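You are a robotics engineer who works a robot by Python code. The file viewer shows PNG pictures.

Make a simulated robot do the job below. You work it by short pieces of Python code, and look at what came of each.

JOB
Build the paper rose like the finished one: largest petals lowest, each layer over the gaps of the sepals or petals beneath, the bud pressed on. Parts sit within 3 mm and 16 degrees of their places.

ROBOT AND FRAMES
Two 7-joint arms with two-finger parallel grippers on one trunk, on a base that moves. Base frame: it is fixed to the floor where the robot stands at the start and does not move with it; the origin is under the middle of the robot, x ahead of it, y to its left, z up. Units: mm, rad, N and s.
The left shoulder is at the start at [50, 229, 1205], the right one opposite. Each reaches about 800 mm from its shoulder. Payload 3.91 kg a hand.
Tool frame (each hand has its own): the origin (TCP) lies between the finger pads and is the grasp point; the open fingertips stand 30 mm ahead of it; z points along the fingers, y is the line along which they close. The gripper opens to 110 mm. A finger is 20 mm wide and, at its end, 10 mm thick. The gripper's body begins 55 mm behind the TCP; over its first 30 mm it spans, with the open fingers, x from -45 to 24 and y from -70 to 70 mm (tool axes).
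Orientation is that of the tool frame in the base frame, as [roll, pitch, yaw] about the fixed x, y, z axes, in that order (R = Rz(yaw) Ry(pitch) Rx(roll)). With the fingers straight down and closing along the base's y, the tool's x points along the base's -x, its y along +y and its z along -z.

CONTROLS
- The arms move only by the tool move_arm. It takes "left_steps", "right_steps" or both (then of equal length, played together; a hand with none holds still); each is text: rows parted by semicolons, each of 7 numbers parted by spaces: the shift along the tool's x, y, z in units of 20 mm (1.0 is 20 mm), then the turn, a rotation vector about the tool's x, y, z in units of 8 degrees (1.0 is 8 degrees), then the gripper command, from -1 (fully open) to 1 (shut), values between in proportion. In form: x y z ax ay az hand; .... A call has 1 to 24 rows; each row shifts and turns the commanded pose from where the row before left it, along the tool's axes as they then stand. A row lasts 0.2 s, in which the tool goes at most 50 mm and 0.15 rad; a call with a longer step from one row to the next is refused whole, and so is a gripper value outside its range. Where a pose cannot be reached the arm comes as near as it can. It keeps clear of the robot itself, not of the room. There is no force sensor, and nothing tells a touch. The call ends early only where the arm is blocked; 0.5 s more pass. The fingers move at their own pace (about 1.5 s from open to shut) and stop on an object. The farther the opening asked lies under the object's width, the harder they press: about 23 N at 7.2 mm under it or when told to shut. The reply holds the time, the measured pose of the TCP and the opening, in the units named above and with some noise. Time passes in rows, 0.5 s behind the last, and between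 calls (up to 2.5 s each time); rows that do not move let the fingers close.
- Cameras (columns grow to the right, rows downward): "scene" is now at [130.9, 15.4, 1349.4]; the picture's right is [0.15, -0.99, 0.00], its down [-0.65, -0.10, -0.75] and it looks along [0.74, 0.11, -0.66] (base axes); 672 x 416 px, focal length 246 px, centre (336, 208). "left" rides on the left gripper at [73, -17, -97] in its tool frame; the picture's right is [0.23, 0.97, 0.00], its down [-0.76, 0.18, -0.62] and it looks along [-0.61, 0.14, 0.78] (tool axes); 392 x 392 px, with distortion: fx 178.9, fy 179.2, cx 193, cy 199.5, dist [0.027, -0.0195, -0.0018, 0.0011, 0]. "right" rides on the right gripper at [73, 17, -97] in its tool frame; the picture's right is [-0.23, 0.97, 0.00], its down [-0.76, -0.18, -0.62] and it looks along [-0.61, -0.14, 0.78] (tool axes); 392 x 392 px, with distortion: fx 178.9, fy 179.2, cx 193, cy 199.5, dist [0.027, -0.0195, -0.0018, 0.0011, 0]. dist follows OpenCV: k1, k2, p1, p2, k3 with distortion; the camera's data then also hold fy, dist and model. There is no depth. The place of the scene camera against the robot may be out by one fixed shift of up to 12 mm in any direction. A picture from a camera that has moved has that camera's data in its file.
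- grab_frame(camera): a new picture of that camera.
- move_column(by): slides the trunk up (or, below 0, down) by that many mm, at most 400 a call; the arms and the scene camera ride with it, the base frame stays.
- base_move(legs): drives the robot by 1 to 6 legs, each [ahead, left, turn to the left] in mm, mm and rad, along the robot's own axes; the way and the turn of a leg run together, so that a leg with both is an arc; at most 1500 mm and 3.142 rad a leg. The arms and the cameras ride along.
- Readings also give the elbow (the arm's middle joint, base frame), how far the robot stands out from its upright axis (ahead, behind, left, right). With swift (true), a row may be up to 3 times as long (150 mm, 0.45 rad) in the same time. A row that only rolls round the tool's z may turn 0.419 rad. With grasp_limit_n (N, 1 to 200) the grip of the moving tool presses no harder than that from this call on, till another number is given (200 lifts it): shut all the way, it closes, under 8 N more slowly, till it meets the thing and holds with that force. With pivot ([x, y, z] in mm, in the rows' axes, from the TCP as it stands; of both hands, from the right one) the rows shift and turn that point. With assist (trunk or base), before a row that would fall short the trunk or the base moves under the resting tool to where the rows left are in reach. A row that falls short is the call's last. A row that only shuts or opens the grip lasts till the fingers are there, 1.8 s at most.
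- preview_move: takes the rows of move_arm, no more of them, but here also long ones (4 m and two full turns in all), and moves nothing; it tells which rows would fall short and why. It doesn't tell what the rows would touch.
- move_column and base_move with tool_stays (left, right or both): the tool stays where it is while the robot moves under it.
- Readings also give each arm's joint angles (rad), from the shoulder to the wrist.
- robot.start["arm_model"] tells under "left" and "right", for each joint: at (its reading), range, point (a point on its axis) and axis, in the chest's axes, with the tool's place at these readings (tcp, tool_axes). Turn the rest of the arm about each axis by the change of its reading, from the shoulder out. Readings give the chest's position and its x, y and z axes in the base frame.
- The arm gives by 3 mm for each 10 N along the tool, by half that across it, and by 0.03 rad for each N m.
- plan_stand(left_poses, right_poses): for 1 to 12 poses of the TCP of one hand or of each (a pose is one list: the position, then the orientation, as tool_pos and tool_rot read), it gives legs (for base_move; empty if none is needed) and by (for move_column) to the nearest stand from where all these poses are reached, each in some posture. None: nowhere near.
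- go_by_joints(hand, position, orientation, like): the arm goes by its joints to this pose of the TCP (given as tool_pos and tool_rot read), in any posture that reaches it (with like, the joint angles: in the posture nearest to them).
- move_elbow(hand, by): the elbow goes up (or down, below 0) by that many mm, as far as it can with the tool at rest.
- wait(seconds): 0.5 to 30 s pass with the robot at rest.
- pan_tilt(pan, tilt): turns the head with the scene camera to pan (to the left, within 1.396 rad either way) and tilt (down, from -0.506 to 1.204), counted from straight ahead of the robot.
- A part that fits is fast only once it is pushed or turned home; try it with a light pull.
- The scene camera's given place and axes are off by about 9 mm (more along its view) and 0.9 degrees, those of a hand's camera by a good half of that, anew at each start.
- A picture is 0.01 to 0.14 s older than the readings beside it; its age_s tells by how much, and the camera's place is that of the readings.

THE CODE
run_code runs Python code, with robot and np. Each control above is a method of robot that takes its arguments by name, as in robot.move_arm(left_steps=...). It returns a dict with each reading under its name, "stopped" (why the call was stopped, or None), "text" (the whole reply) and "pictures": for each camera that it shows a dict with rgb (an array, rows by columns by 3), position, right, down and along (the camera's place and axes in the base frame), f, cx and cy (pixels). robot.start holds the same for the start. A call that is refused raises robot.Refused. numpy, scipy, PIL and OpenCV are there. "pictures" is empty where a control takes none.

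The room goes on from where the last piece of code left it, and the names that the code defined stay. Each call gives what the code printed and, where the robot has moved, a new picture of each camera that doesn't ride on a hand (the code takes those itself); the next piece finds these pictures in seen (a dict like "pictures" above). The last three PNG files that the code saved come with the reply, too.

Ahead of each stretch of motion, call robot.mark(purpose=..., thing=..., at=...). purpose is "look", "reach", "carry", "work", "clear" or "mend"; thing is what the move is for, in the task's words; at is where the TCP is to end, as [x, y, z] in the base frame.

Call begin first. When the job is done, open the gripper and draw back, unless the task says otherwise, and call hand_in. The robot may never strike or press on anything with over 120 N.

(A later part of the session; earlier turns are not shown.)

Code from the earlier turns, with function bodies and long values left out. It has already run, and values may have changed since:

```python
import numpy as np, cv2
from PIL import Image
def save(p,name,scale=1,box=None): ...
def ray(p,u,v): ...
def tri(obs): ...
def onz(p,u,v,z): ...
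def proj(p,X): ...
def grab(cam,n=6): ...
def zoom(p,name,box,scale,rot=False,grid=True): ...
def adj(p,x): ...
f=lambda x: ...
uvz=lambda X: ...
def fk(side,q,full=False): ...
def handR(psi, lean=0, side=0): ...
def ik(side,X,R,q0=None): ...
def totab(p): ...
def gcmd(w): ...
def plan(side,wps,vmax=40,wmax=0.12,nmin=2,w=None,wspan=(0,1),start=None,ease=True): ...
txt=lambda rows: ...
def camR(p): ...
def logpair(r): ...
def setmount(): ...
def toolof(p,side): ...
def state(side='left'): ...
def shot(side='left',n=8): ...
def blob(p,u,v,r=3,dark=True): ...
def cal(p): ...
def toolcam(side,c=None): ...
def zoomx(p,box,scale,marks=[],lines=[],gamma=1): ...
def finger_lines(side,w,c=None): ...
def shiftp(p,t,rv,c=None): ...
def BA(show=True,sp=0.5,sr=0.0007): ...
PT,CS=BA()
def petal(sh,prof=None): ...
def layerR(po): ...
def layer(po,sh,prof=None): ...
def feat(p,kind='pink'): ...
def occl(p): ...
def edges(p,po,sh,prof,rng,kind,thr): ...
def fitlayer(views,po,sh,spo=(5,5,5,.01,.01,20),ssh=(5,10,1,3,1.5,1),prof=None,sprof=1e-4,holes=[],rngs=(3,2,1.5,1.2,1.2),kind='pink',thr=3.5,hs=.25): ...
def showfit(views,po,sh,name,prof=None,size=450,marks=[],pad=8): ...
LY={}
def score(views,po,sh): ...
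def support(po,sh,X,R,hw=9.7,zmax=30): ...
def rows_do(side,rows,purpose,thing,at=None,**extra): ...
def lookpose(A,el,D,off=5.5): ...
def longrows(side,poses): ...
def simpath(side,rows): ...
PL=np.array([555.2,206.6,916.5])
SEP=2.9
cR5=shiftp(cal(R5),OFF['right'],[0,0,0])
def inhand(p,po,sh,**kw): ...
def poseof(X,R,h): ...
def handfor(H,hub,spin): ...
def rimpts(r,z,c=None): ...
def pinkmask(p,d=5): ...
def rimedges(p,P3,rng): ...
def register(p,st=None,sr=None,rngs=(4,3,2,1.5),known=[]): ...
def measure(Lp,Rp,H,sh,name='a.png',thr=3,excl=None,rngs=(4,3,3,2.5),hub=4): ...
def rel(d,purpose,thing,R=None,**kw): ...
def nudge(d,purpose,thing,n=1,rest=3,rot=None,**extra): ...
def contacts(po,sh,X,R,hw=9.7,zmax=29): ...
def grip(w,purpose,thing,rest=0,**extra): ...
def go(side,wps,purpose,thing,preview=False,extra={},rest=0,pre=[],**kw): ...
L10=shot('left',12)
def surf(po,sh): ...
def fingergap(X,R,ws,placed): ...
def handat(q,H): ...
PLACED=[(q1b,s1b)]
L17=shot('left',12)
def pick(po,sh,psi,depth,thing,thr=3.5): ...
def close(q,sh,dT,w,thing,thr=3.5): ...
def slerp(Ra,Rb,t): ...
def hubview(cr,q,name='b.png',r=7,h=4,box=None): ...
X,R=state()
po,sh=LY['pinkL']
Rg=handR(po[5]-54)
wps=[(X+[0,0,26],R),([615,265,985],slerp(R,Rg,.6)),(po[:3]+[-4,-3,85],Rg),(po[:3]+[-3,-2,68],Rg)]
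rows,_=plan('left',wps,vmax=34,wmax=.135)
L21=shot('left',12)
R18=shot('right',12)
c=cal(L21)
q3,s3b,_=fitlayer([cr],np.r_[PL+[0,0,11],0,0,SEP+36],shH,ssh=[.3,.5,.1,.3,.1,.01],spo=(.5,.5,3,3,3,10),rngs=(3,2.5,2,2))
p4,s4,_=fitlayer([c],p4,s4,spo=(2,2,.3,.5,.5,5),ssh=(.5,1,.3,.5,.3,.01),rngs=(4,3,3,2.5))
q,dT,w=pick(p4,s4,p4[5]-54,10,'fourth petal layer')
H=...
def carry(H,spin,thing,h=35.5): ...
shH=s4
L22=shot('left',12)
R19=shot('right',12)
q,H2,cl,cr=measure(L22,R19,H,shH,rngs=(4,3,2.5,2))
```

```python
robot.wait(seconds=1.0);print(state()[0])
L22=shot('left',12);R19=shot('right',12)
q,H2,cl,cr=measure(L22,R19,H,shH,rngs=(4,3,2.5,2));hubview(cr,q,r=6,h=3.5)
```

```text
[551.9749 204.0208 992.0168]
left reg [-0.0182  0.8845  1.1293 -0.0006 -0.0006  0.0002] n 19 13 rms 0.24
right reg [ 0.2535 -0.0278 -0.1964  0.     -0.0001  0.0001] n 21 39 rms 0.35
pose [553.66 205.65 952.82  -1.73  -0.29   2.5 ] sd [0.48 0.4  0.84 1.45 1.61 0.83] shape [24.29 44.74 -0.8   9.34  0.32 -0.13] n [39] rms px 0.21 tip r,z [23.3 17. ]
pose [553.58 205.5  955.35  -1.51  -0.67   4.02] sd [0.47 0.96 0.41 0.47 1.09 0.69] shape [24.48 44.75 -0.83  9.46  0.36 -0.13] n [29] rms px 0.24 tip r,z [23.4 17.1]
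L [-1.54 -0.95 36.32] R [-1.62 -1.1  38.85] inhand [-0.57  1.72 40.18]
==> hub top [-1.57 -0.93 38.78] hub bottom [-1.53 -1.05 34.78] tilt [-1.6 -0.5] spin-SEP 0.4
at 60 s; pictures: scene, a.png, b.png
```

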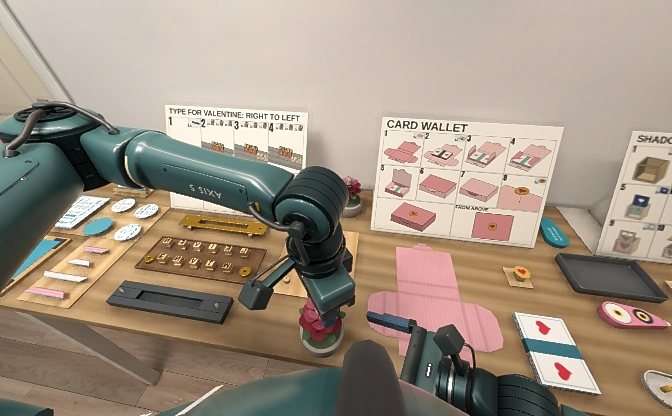

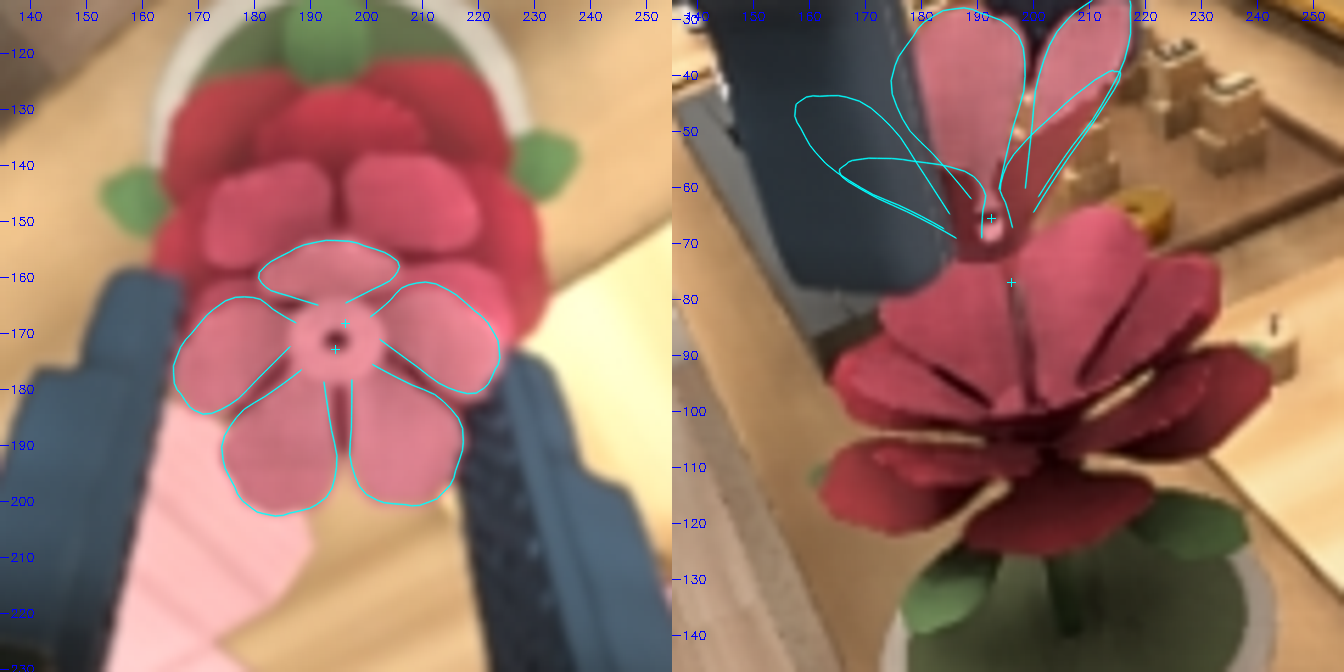

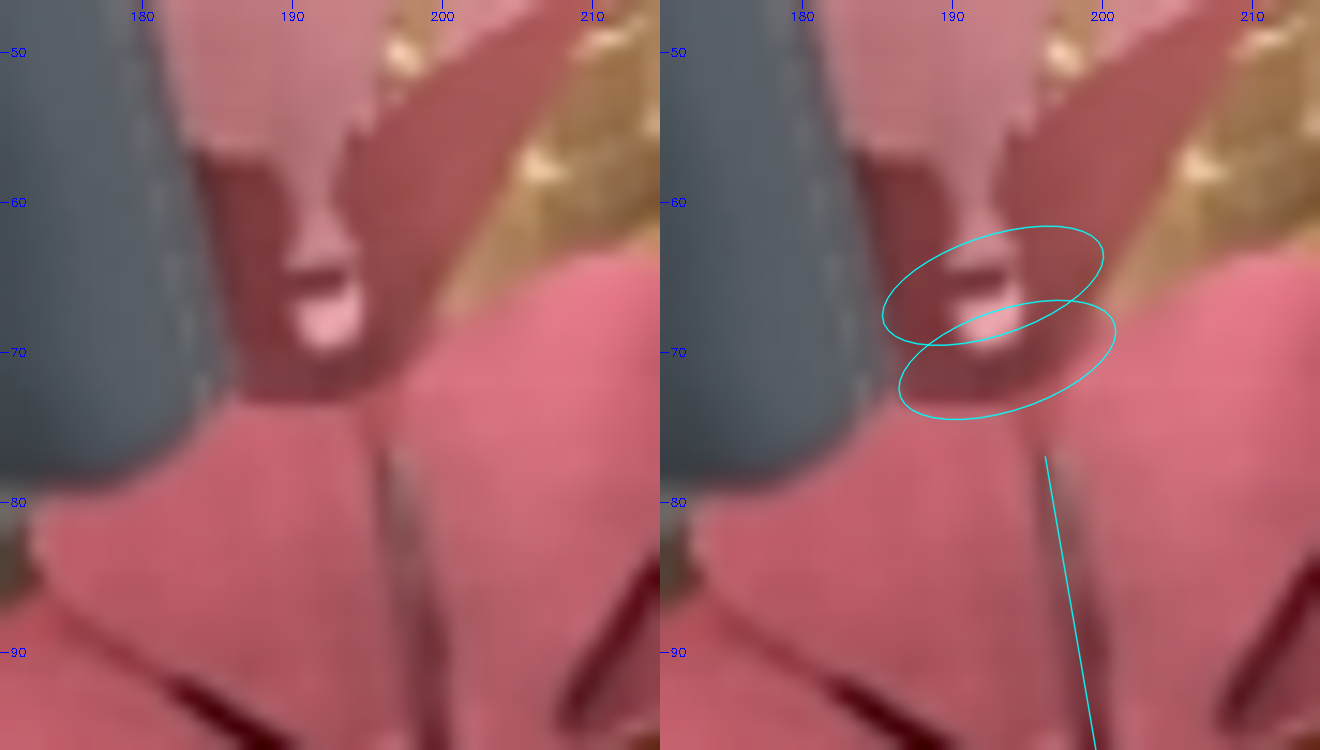

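```python
nudge([2.1,-.4,-2.5],'carry','fourth petal layer',n=2,rest=3)
L23=shot('left',12);R20=shot('right',12)
q,H2,cl,cr=measure(L23,R20,H,shH,rngs=(4,3,2.5,2));hubview(cr,q,r=6,h=3.5)
```

```text
stopped None at [553.42 203.28 989.72] w 42.7 t 61.5
left reg [ 0.3853  0.6666  0.1323 -0.0003 -0.0008 -0.0003] n 16 13 rms 0.23
right reg [ 0.2649  0.1433 -0.3514  0.     -0.0001  0.0001] n 20 39 rms 0.29
pose [555.69 204.56 949.45  -1.46  -0.22   2.45] sd [0.48 0.41 0.87 1.54 1.61 0.99] shape [24.23 44.76 -0.8   9.29  0.33 -0.13] n [40] rms px 0.23 tip r,z [23.2 16.9]
pose [554.93 204.46 952.14  -1.51   0.8    2.95] sd [0.6  0.96 0.47 0.66 1.27 1.56] shape [24.56 44.77 -0.8   9.28  0.34 -0.13] n [26] rms px 0.28 tip r,z [23.4 17.2]
L [ 0.49 -2.04 32.95] R [-0.27 -2.14 35.64] inhand [-0.74  1.74 40.26]
==> hub top [-0.1 -1.6 35.4] hub bottom [-0.12 -1.71 31.4 ] tilt [-1.5  0.3] spin-SEP 71.8
at 62 s; pictures: scene, a.png, b.png
```

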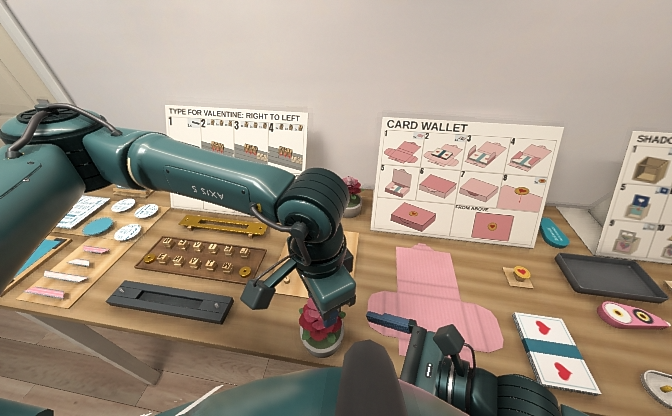

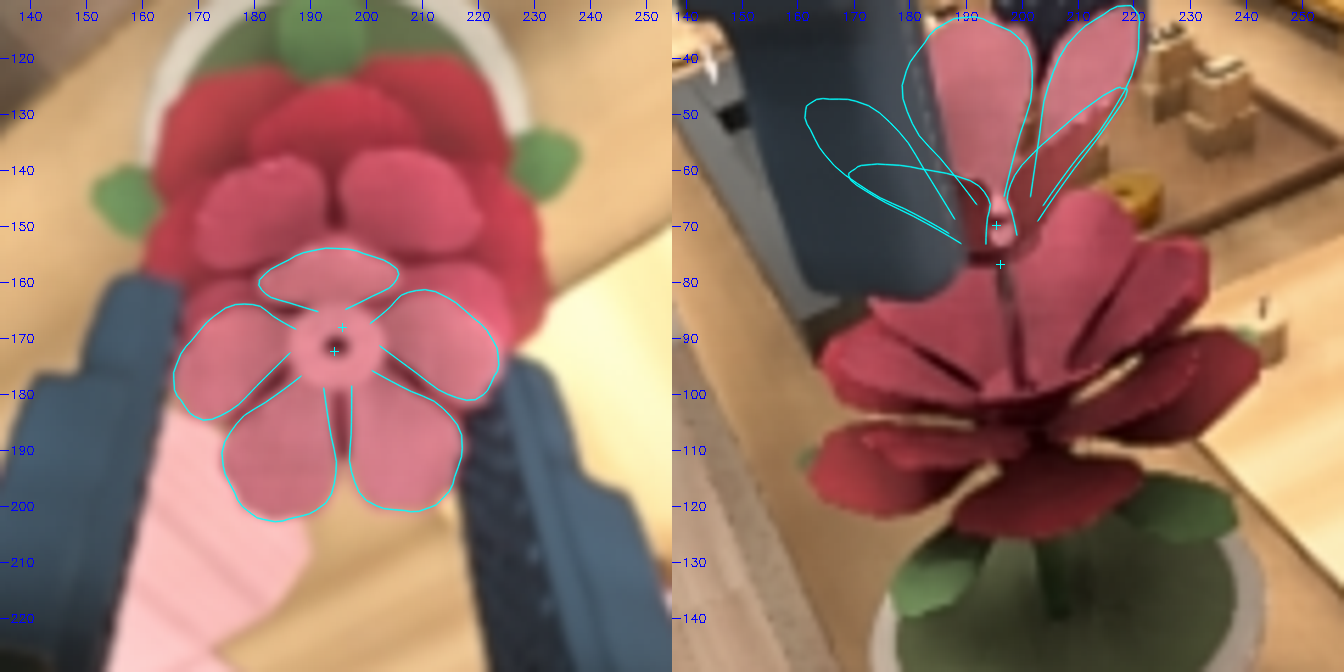

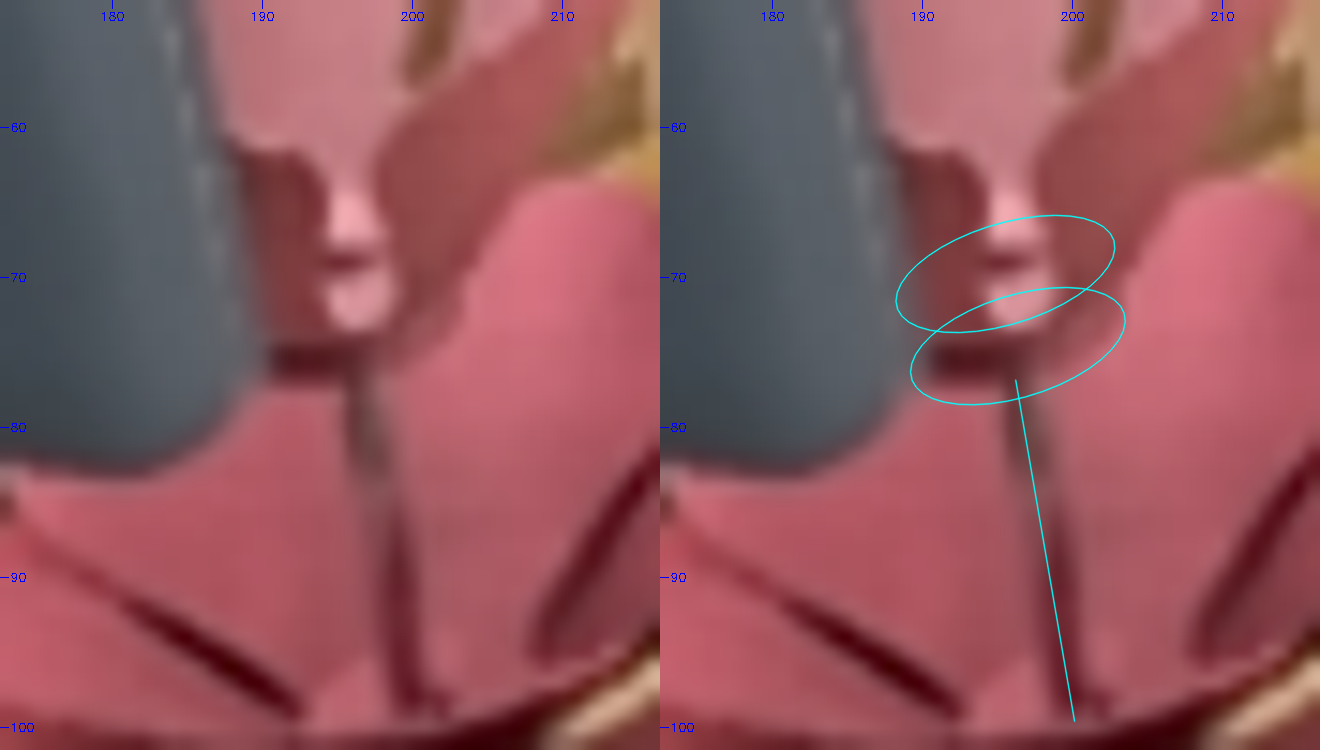

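```python
nudge([.15,1.2,0],'carry','fourth petal layer',n=1,rest=3)
L23=shot('left',12);R20=shot('right',12)
q,H2,cl,cr=measure(L23,R20,H,shH,rngs=(4,3,2.5,2));hubview(cr,q,r=6,h=3.5)
print('gap',fingergap(*handat(q,H2),(43,48,53),PLACED))
```

```text
stopped None at [554.95 205.3  988.55] w 42.7 t 62.4
left reg [ 0.1061  0.8053  1.4351 -0.0001  0.0001 -0.0001] n 12 12 rms 0.14
right reg [ 0.2825  0.2502 -0.5477  0.0001 -0.      0.    ] n 16 39 rms 0.3
pose [556.89 206.94 949.44  -0.63   0.18   1.66] sd [0.46 0.37 0.86 1.3  1.56 0.88] shape [24.26 44.78 -0.83  9.39  0.34 -0.13] n [44] rms px 0.28 tip r,z [23.2 17. ]
pose [555.92 207.   951.85  -0.81   0.4    2.79] sd [0.58 0.96 0.47 0.76 1.32 1.21] shape [24.52 44.72 -0.83  9.15  0.34 -0.13] n [28] rms px 0.3 tip r,z [23.4 17.1]
L [ 1.69  0.34 32.94] R [ 0.72  0.4  35.35] inhand [-0.66  1.95 40.34]
==> hub top [ 0.89  0.93 35.11] hub bottom [ 0.87  0.88 31.11] tilt [-0.7  0.3] spin-SEP 71.3
gap 19.466336532515584
at 62 s; pictures: scene, a.png, b.png
```

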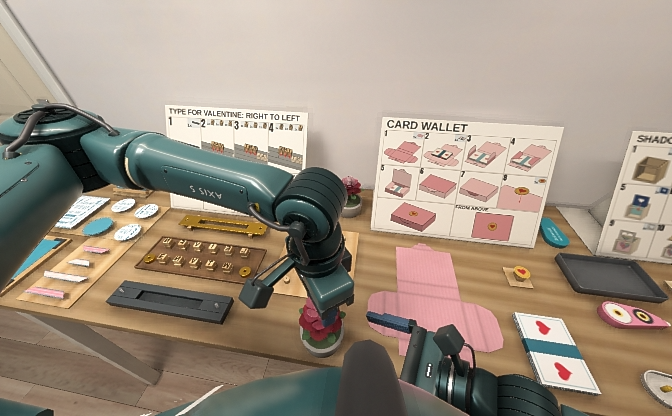

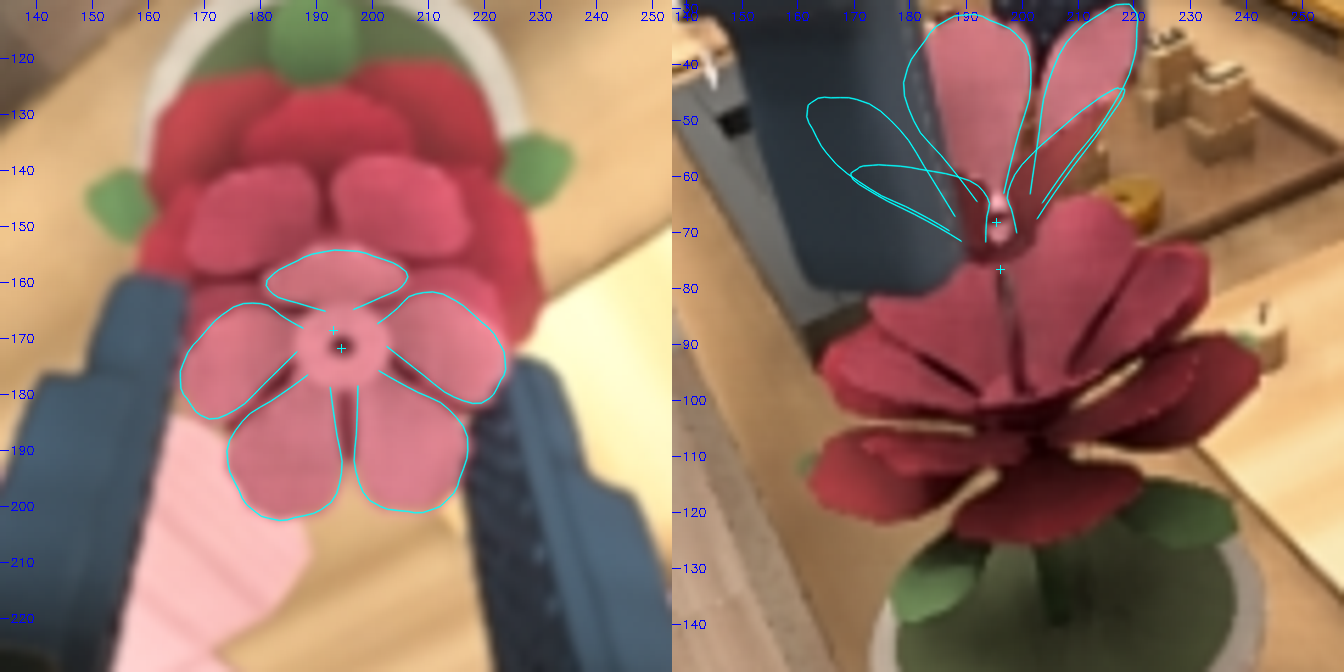

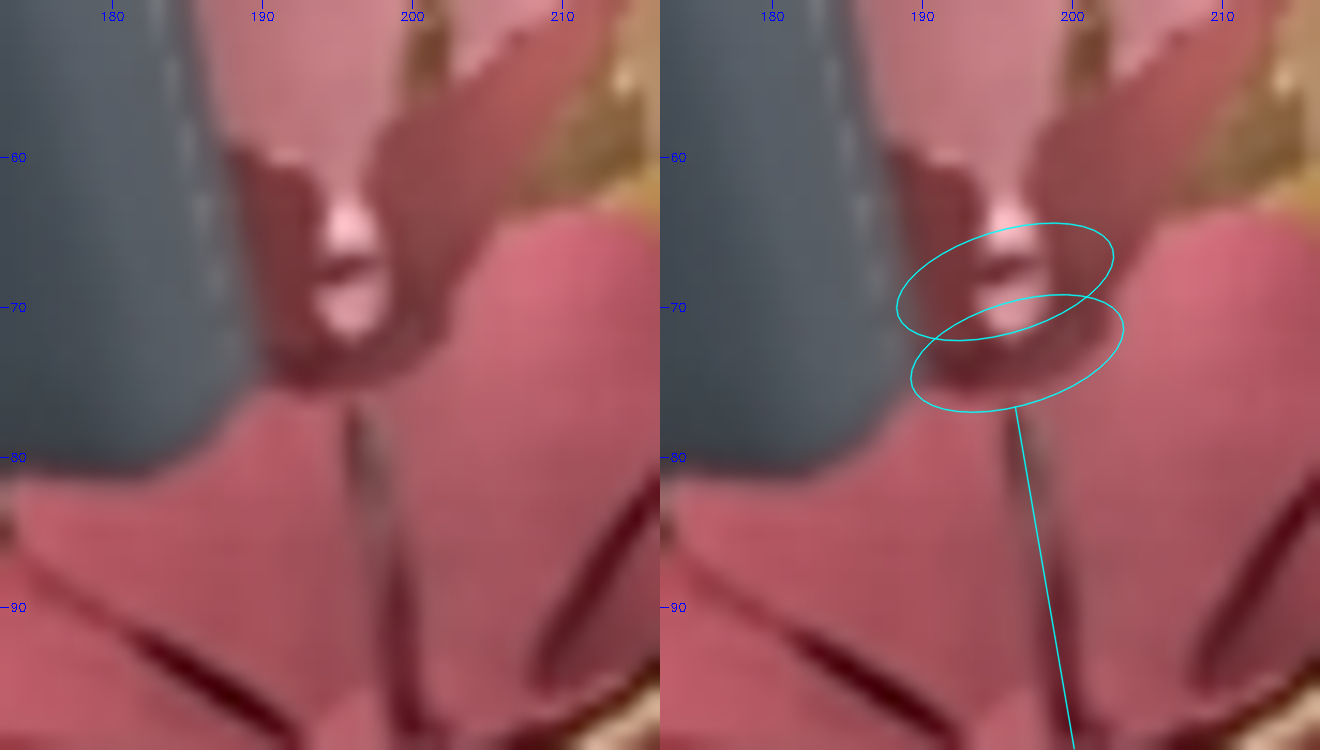

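```python
nudge([-.35,-.75,-.3],'carry','fourth petal layer',n=1,rest=3)
L23=shot('left',12);R20=shot('right',12)
q,H2,cl,cr=measure(L23,R20,H,shH,rngs=(4,3,2.5,2));hubview(cr,q,r=6,h=3.5)
```

```text
stopped None at [553.78 204.4  990.38] w 42.7 t 63.3
left reg [ 0.2371  0.7232 -0.0681 -0.0007 -0.0004  0.0003] n 15 13 rms 0.26
right reg [ 0.1819  0.1141 -0.3702  0.     -0.0001  0.0001] n 22 39 rms 0.27
pose [555.61 205.91 950.04  -1.75   0.53   1.91] sd [0.43 0.37 0.82 1.45 1.57 0.87] shape [24.3  44.78 -0.8   9.39  0.34 -0.13] n [49] rms px 0.24 tip r,z [23.2 17. ]
pose [555.15 206.08 952.13  -1.09   0.68   3.21] sd [0.56 0.97 0.49 0.78 1.35 1.21] shape [24.39 44.76 -0.83  9.31  0.35 -0.13] n [26] rms px 0.29 tip r,z [23.3 17.1]
L [ 0.41 -0.69 33.54] R [-0.05 -0.52 35.63] inhand [-0.48  1.69 40.12]
==> hub top [-0.01 -0.38 35.57] hub bottom [-0.05 -0.48 31.57] tilt [-1.4  0.6] spin-SEP 71.7
at 63 s; pictures: scene, a.png, b.png
```

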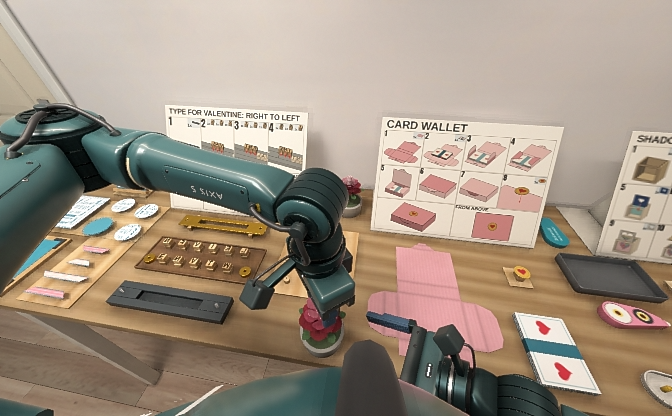

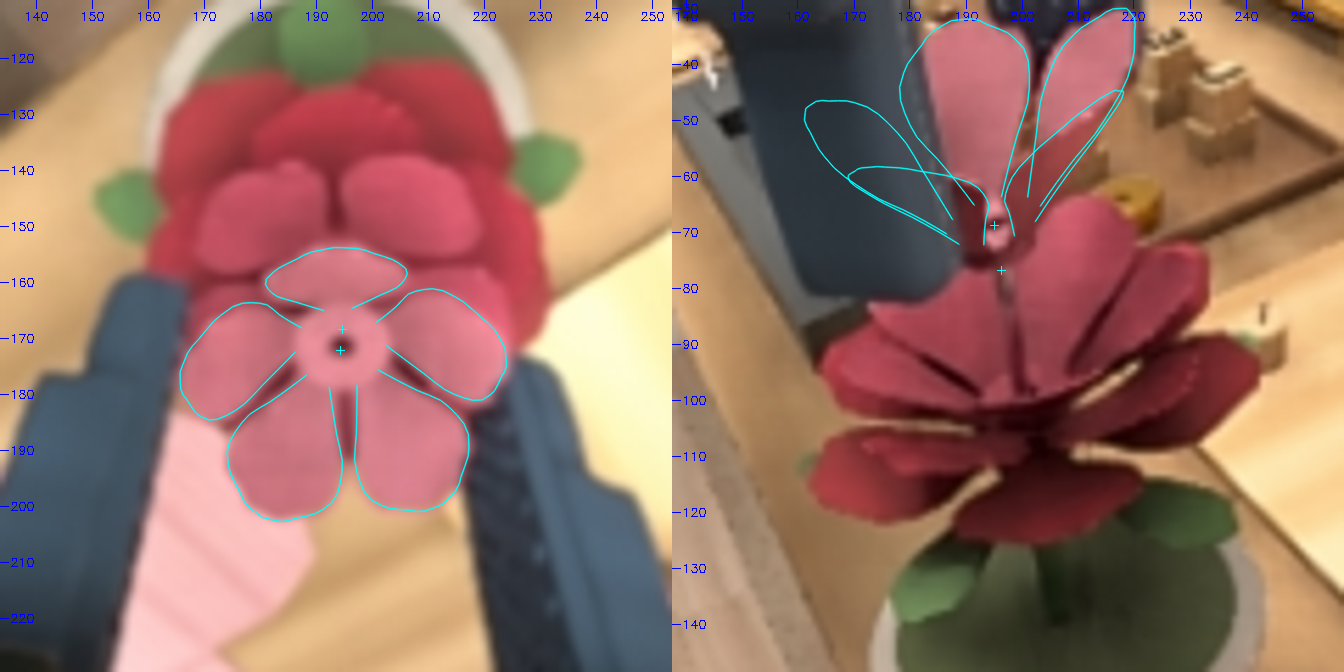

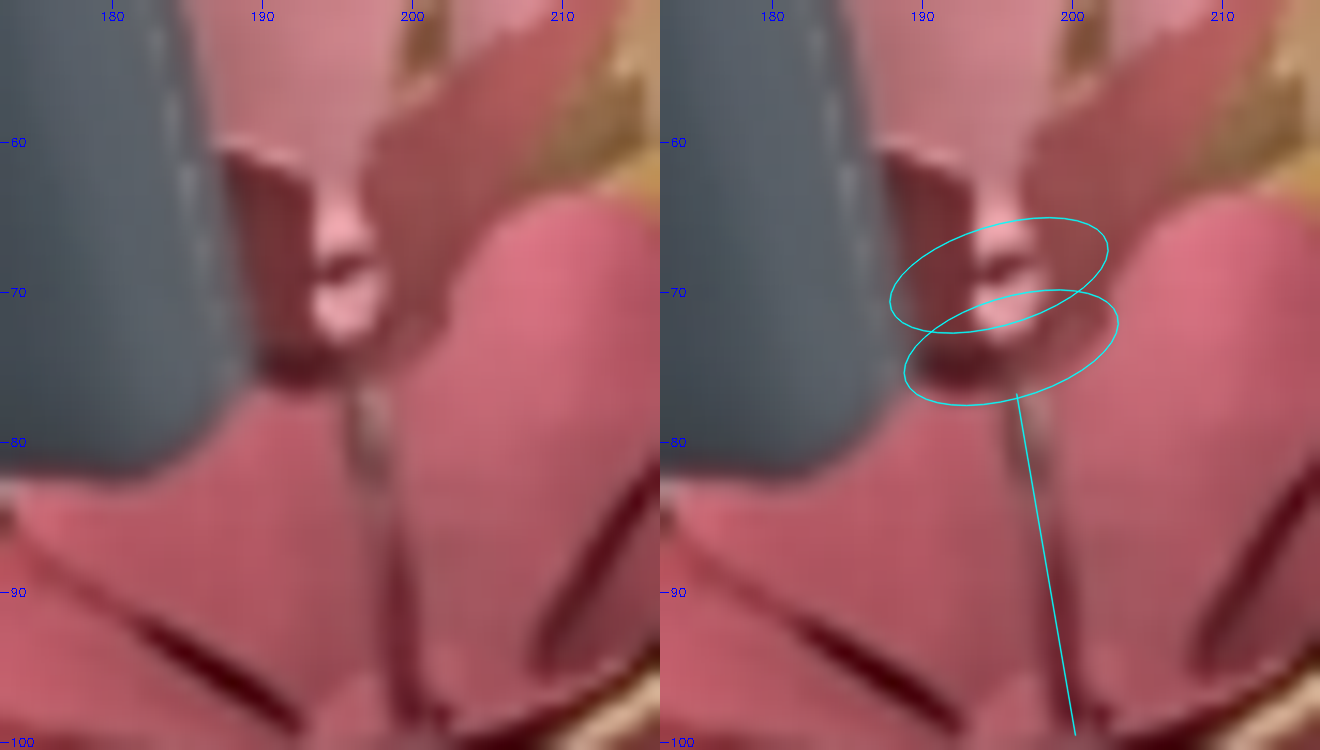

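```python
nudge([0,0,-10],'carry','fourth petal layer',n=5,rest=1)
L24=shot('left',12);R21=shot('right',12)
Image.fromarray(np.hstack([zoomx(L24,(160,135,230,210),9),zoomx(R21,(160,40,235,115),9)])).save('b.png')
X,R=state();print(inhand(L24,poseof(X,R,H),shH)[0],H[0])
```

```text
stopped None at [553.27 205.85 980.17] w 42.7 t 64.7
pose [554.59 206.83 940.06  -0.09   0.37   2.1 ] sd [0.56 0.42 0.78 1.75 1.28 0.93] shape [24.41 44.74 -0.81  9.25  0.32 -0.13] n [25] rms px 0.23 tip r,z [23.3 17.1]
[-0.3131  1.5702 40.1123] [-0.316   1.769  40.0826]
at 65 s; pictures: scene, b.png
```

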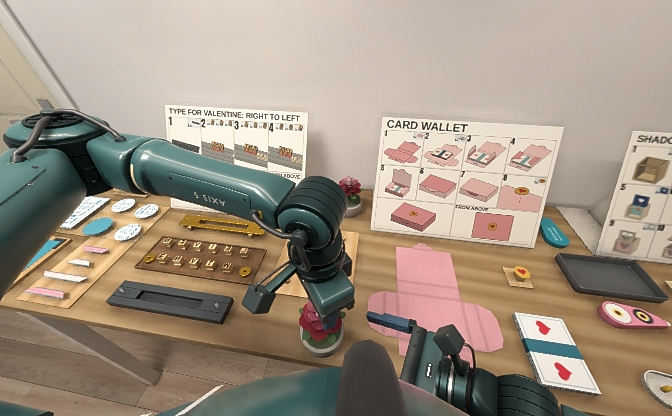

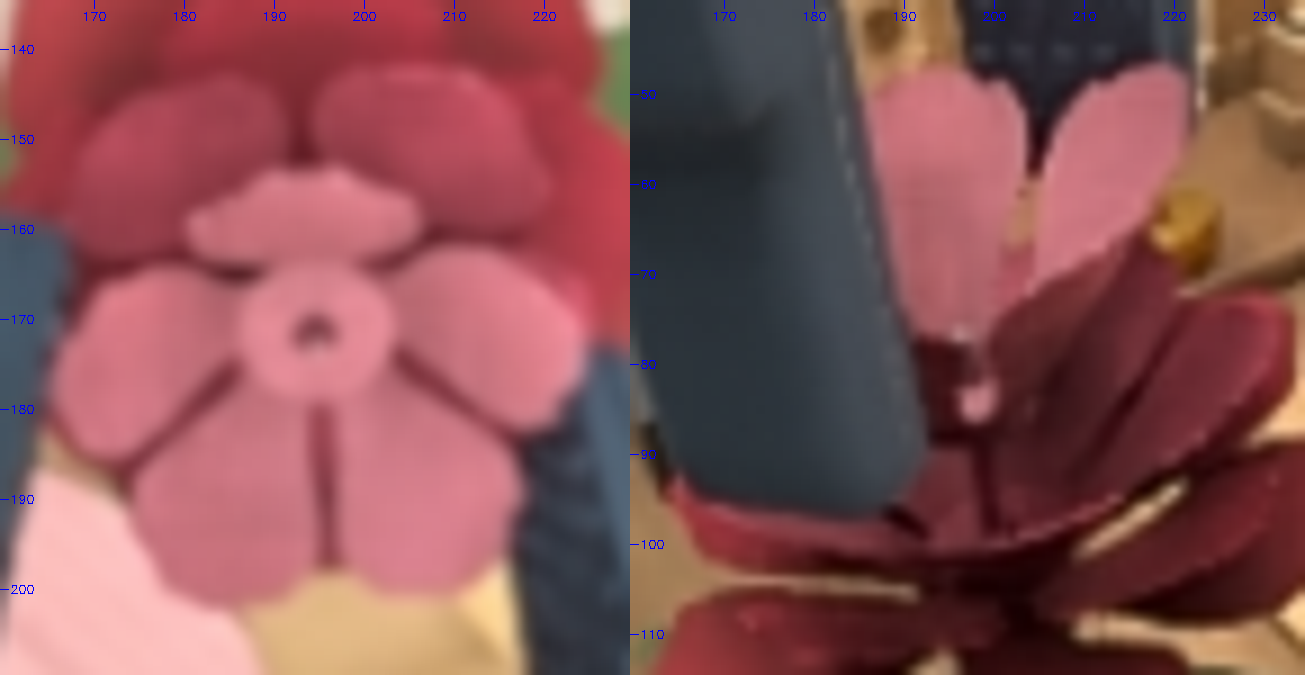

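```python
nudge([0,0,-7.3],'carry','fourth petal layer',n=2,rest=1)
grip(52,'clear','fourth petal layer',rest=1)
vs=[cal(L10),cal(L17),cR5];sh=np.array([22,57,-.5,7.8,.3,0.])
c0=np.array([732.8,201.7,856.4])
print([(a,round(score(vs[:2],np.r_[c0,0,0,a],sh),1)) for a in range(0,72,6)])
ph=max(range(0,72,3),key=lambda a:score(vs[:2],np.r_[c0,0,0,a],sh))
p5,s5,_=fitlayer(vs[:2]+[CS['R2']],np.r_[c0,0,0,ph],sh,spo=(2,2,.5,.01,.01,10),ssh=(1,3,.5,.5,.3,.2),rngs=(4,3,3,2.5,2),thr=2.5)
showfit(vs[:2]+[CS['R2']],p5,s5,'a.png')
```

```text
stopped None at [553.58 205.23 971.8 ] w 42.7 t 65.6
stopped None at [555.04 204.47 971.25] w 51.8 t 66.4
[(0, np.float64(37.5)), (6, np.float64(32.8)), (12, np.float64(30.2)), (18, np.float64(29.1)), (24, np.float64(28.4)), (30, np.float64(28.4)), (36, np.float64(28.4)), (42, np.float64(28.4)), (48, np.float64(29.3)), (54, np.float64(31.1)), (60, np.float64(35.6)), (66, np.float64(38.6))]
pose [733.37 201.75 854.67   0.     0.    67.82] sd [0.06 0.06 0.57 0.01 0.01 0.26] shape [21.44 54.71 -1.25  7.77  0.32 -0.08] n [69, 65, 59] rms px 0.3 tip r,z [18.4 17.4]
at 66 s; pictures: scene, a.png
```

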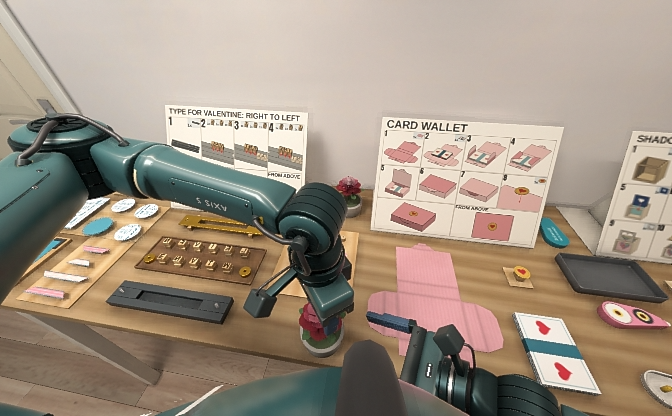

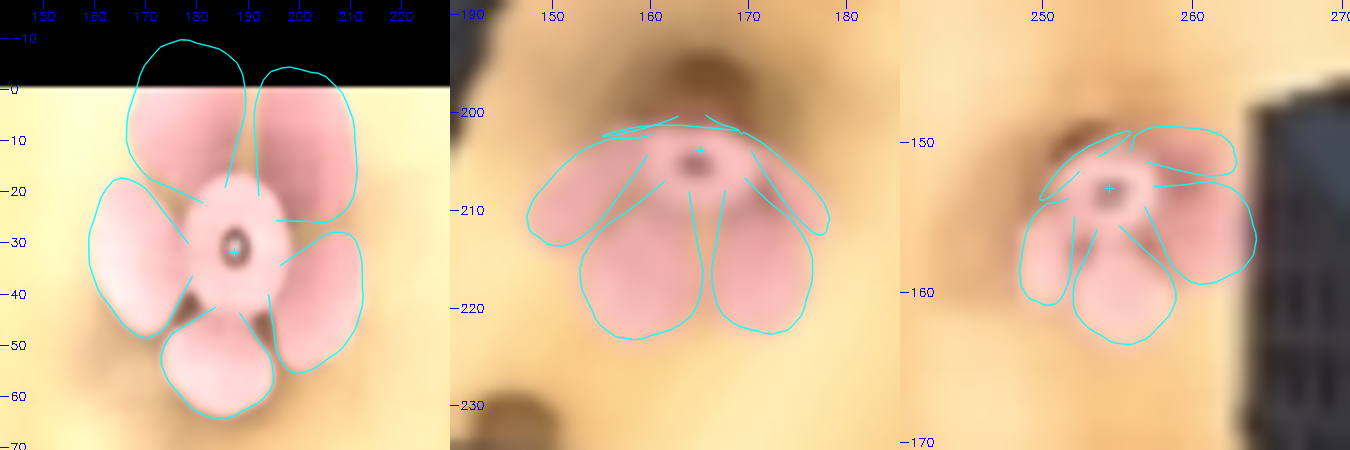

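```python
hl=[(vs[0],(187.4,31)),(vs[1],(164.6,205.4)),(CS['R2'],(254.6,153.4))];print(tri([(p,*uv) for p,uv in hl]))
p5,s5,_=fitlayer(vs[:2]+[CS['R2']],p5+[0,0,2,0,0,0],s5+[0,0,0,0,0,-2],spo=(2,2,2,.01,.01,10),ssh=(1,3,.5,.5,.3,2),rngs=(3,2.5,2),thr=2.5,holes=hl)
X,R=state();Rg=handR(p5[5]-90)
wps=[(X+[0,0,26],R),([640,204,992],slerp(R,Rg,.6)),(p5[:3]+[-8,0,88],Rg),(p5[:3]+[-3,0,68],Rg)]
r=go('left',wps,'reach','fifth petal layer',vmax=36,wmax=.135,rest=3,w=48,wspan=(.6,.61))
L25=shot('left',12);R22=shot('right',12);c=cal(L25);cr=register(R22)
q4,s4b,_=fitlayer([cr],np.r_[PL+[0,0,14.6],0,0,SEP],shH,ssh=[.3,.5,.1,.3,.1,.01],spo=(.5,.5,3,3,3,10),rngs=(3,2.5,2,2));print(q4[:3]-PL,(q4[5]-SEP+36)%72-36)
p5,s5,_=fitlayer([c]+vs[:2],p5,s5,spo=(2,2,.5,.01,.01,5),ssh=(.5,1,.3,.5,.3,.3),rngs=(4,3,3,2.5),thr=2.5)
p5,s5,_=fitlayer([c],p5,s5,spo=(2,2,.3,.01,.01,5),ssh=(.5,1,.3,.5,.3,.01),rngs=(4,3,3,2.5),thr=2.5)
Image.fromarray(np.hstack([zoomx(c,(140,110,250,220),6.14,lines=list(proj(c,layer(p5,s5).reshape(-1,3)).reshape(5,-1,2)))[:675,:675],zoomx(cr,(135,40,265,170),5.2,lines=list(proj(cr,layer(q4,s4b).reshape(-1,3)).reshape(5,-1,2)))[:675]])).save('a.png')
```

```text
(array([733.2, 201.5, 857.4]), [0.3, 0.3, 0.4])
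pose [733.36 201.77 857.38   0.     0.    67.84] sd [0.05 0.05 0.44 0.01 0.01 0.25] shape [22.06 55.66 -1.3   7.81  0.36 -3.52] n [80, 61, 61] rms px 0.32 tip r,z [18.4 14.7]
12 rows; at [727.97 202.77 926.14] err [-2.39  1.    0.76] rot err [ 0.2  -0.29  0.08] w 47.8 q [1.463, 0.361, -1.702, 1.51, -1.669, 1.401, -2.361] t 68.9
right reg [ 0.3552  0.5756 -0.9743  0.     -0.0001 -0.0001] n 22 39 rms 0.31
pose [555.23 206.54 930.74  -2.42   0.26   3.6 ] sd [0.25 0.47 0.36 0.95 0.54 1.03] shape [24.36 44.54 -0.82  9.65  0.33 -0.13] n [37] rms px 0.28 tip r,z [23.4 17. ]
[ 0.0291 -0.0577 14.2374] 0.7030252076927326
pose [733.28 201.72 857.23   0.     0.    67.71] sd [0.05 0.06 0.33 0.01 0.01 0.24] shape [22.03 55.43 -1.3   7.77  0.2  -3.57] n [51, 87, 68] rms px 0.46 tip r,z [18.5 14.6]
pose [732.84 200.9  857.22   0.     0.    67.46] sd [0.25 0.09 0.3  0.01 0.01 0.43] shape [21.46 54.89 -0.58  7.5   0.17 -3.57] n [103] rms px 0.23 tip r,z [18.3 14. ]
at 69 s; pictures: scene, a.png
```

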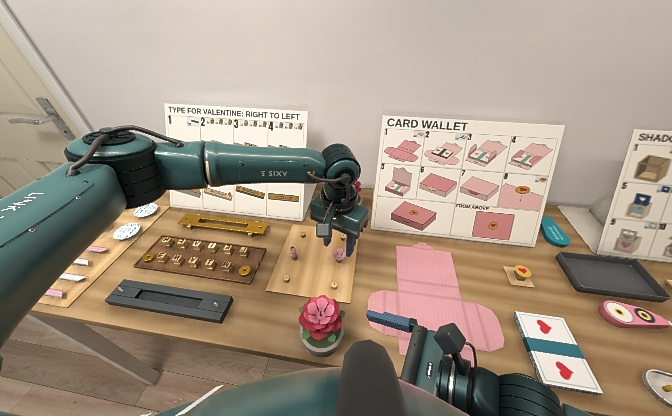

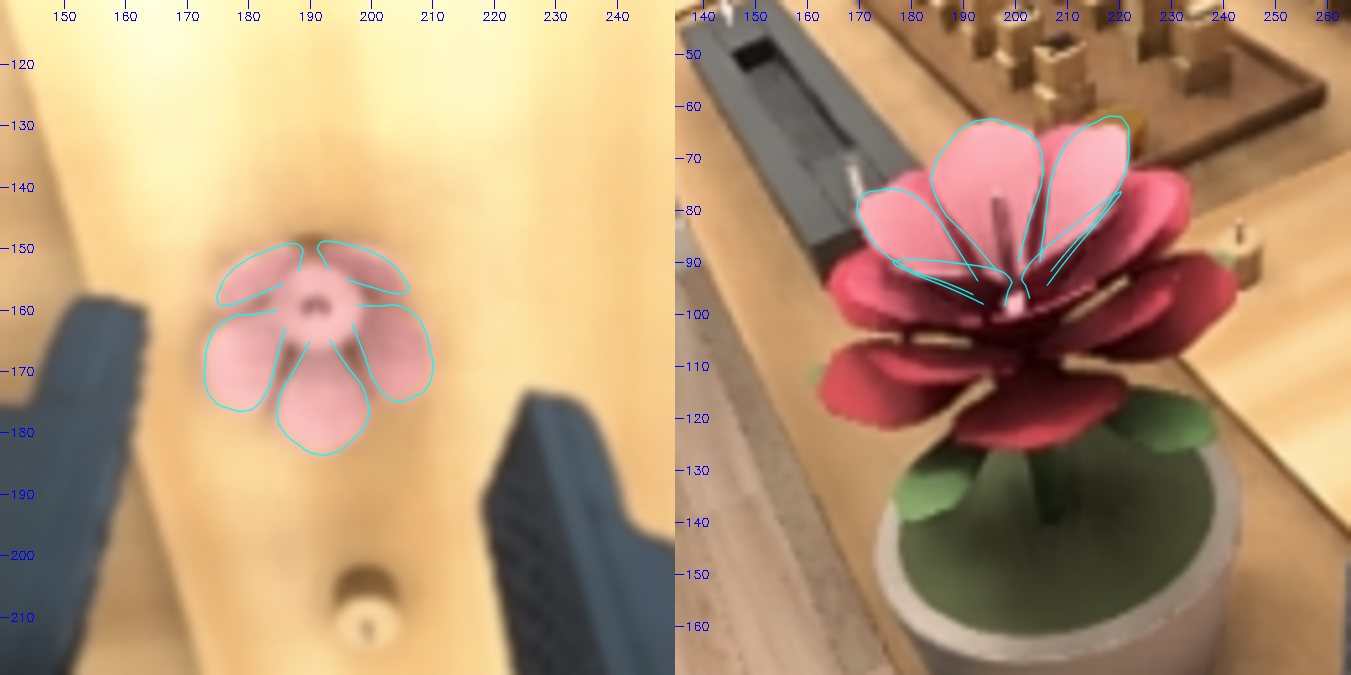

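```python
PLACED.append((q4,s4b));LY['light']=(p5,s5)
q,dT,w=pick(p5,s5,p5[5]-90,7.3,'fifth petal layer',thr=2.5);print(dT)
if np.linalg.norm(dT)<4: H=close(q,s5,dT*.7,w,'fifth petal layer',thr=2.5)
```

```text
[(0, [-0.0, 18.3, 23.3]), (2, [4.6, -16.5, 25.9]), (3, [-4.6, -16.5, 25.9])] 34.8
4 rows; at [734.26 201.4  894.13] err [ 1.19 -0.05 -0.4 ] rot err [-0.41  0.12 -0.13] w 47.8 q [1.407, 0.34, -1.721, 1.443, -1.696, 1.347, -2.407] t 69.9
pose [733.82 200.23 857.22   0.03  -1.38  67.58] sd [0.3  0.12 0.43 0.53 0.59 0.4 ] shape [21.46 54.89 -0.58  7.5   0.17 -3.57] n [98] rms px 0.34 tip r,z [18.3 14. ]
[(0, [0.4, 17.1, 22.6]), (2, [4.8, -17.6, 25.9]), (3, [-4.5, -17.6, 25.7])] hub in tool [-0.02 -0.97 36.92]
[-0.0159 -0.55    0.    ]
stopped None at [734.26 201.51 893.84] w 33.6 t 71.7
pose [734.01 200.5  857.18  -0.08  -1.23  67.21] sd [0.37 0.16 0.57 0.76 0.65 0.47] shape [21.46 54.89 -0.58  7.5   0.17 -3.57] n [69] rms px 0.3 tip r,z [18.3 14. ]
[-0.1228 -0.7574 36.6695] [(0, [0.1, 17.4, 22.4]), (2, [4.7, -17.4, 25.6]), (3, [-4.5, -17.4, 25.4])]
at 72 s; pictures: scene, a.png, b.png
```

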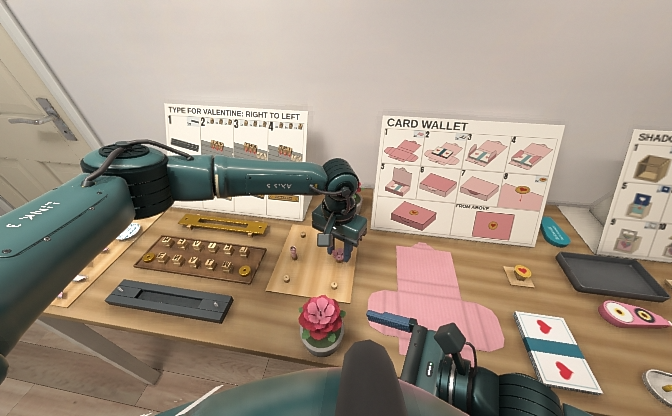

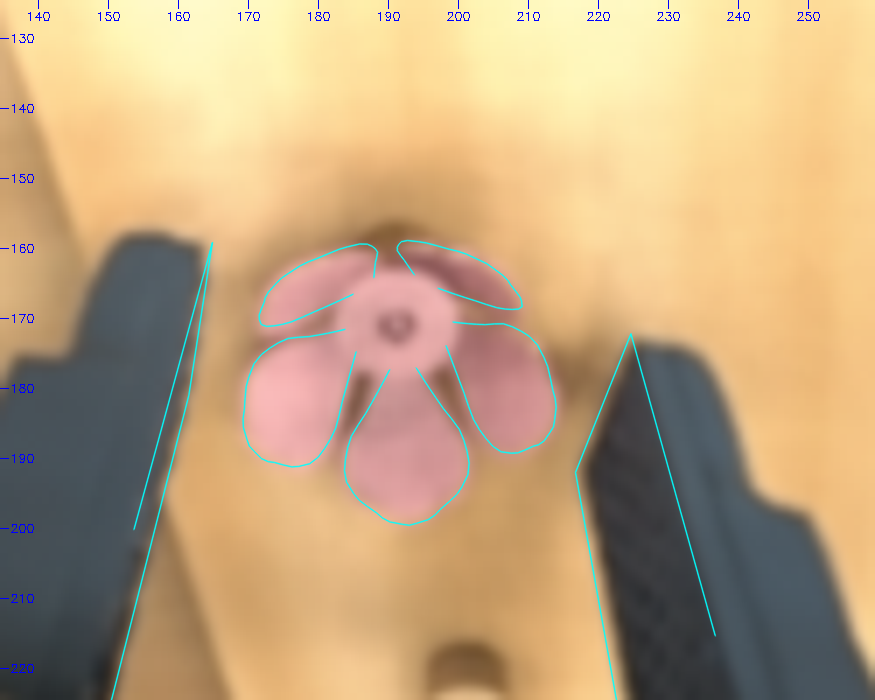

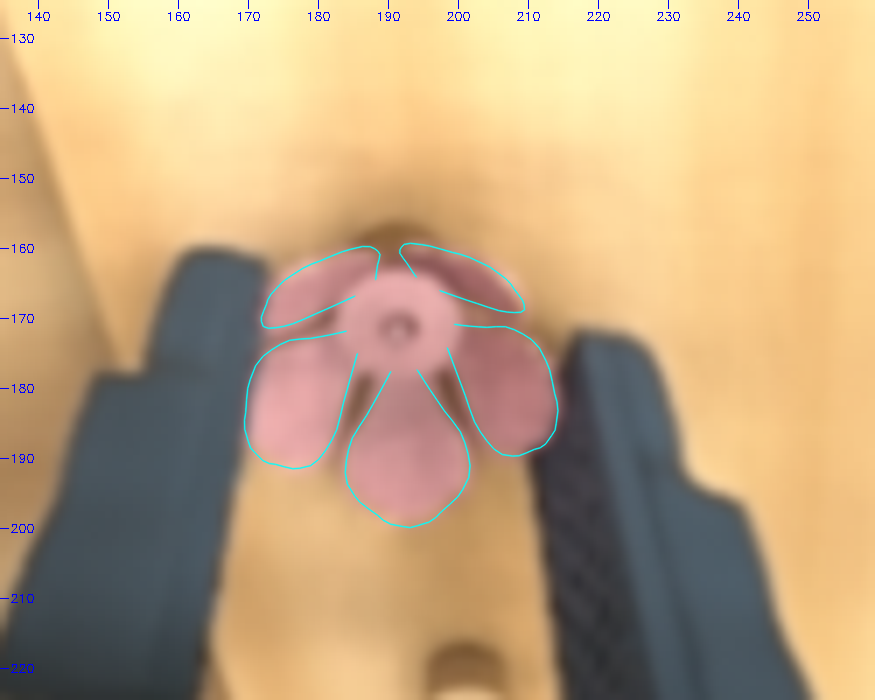

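```python
X,R=state();pg=poseof(X,R,H);pg[3:5]=0;H=(H[0],R.T@layerR(pg));shH=s5
r=carry(H,SEP+36-.3,'fifth petal layer',h=36)
L26=shot('left',12);R23=shot('right',12)
q,H2,cl,cr=measure(L26,R23,H,shH,rngs=(4,3,2.5,2),thr=2.5);hubview(cr,q,r=6,h=4)
```

```text
[179.  -6. -47.] [175.  -6. -21.] [161.  -5.   6.] [139.  -5.  25.] [112.  -4.  38.] [83. -3. 47.] [54. -2. 52.] [24. -1. 51.] [ 1. -0. 45.] [ 0.  0. 36.] every row is in reach
14 rows; at [555.1  206.84 991.02] err [-0.8  -0.53  1.85] rot err [0.03 0.2  0.03] w 33.6 q [1.567, 0.504, -1.66, 2.215, -1.621, 1.496, -2.323] t 74.6
left reg [-0.1917  0.3098  0.8265 -0.0009 -0.0009  0.0006] n 19 12 rms 0.25
right reg [ 0.1658  0.432  -0.8208 -0.     -0.0002  0.    ] n 20 39 rms 0.31
pose [554.68 206.59 954.5    0.5    0.61  37.48] sd [0.6  0.54 1.09 1.96 1.98 1.73] shape [21.08 54.96 -0.59  7.54  0.18 -3.57] n [29] rms px 0.18 tip r,z [18.1 13.7]
pose [553.75 206.75 955.38   0.22   0.43  37.16] sd [1.61 0.99 1.8  2.   2.   3.  ] shape [21.46 54.9  -0.58  7.5   0.17 -3.57] n [2] rms px 0.14 tip r,z [18.3 14. ]
L [-0.52 -0.01 38.  ] R [-1.45  0.15 38.88] inhand [-0.16 -0.24 37.24]
==> hub top [-1.31  0.62 38.69] hub bottom [-1.34  0.64 34.69] tilt [0.4 0.5] spin-SEP 34.4
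at 75 s; pictures: scene, a.png, b.png
```

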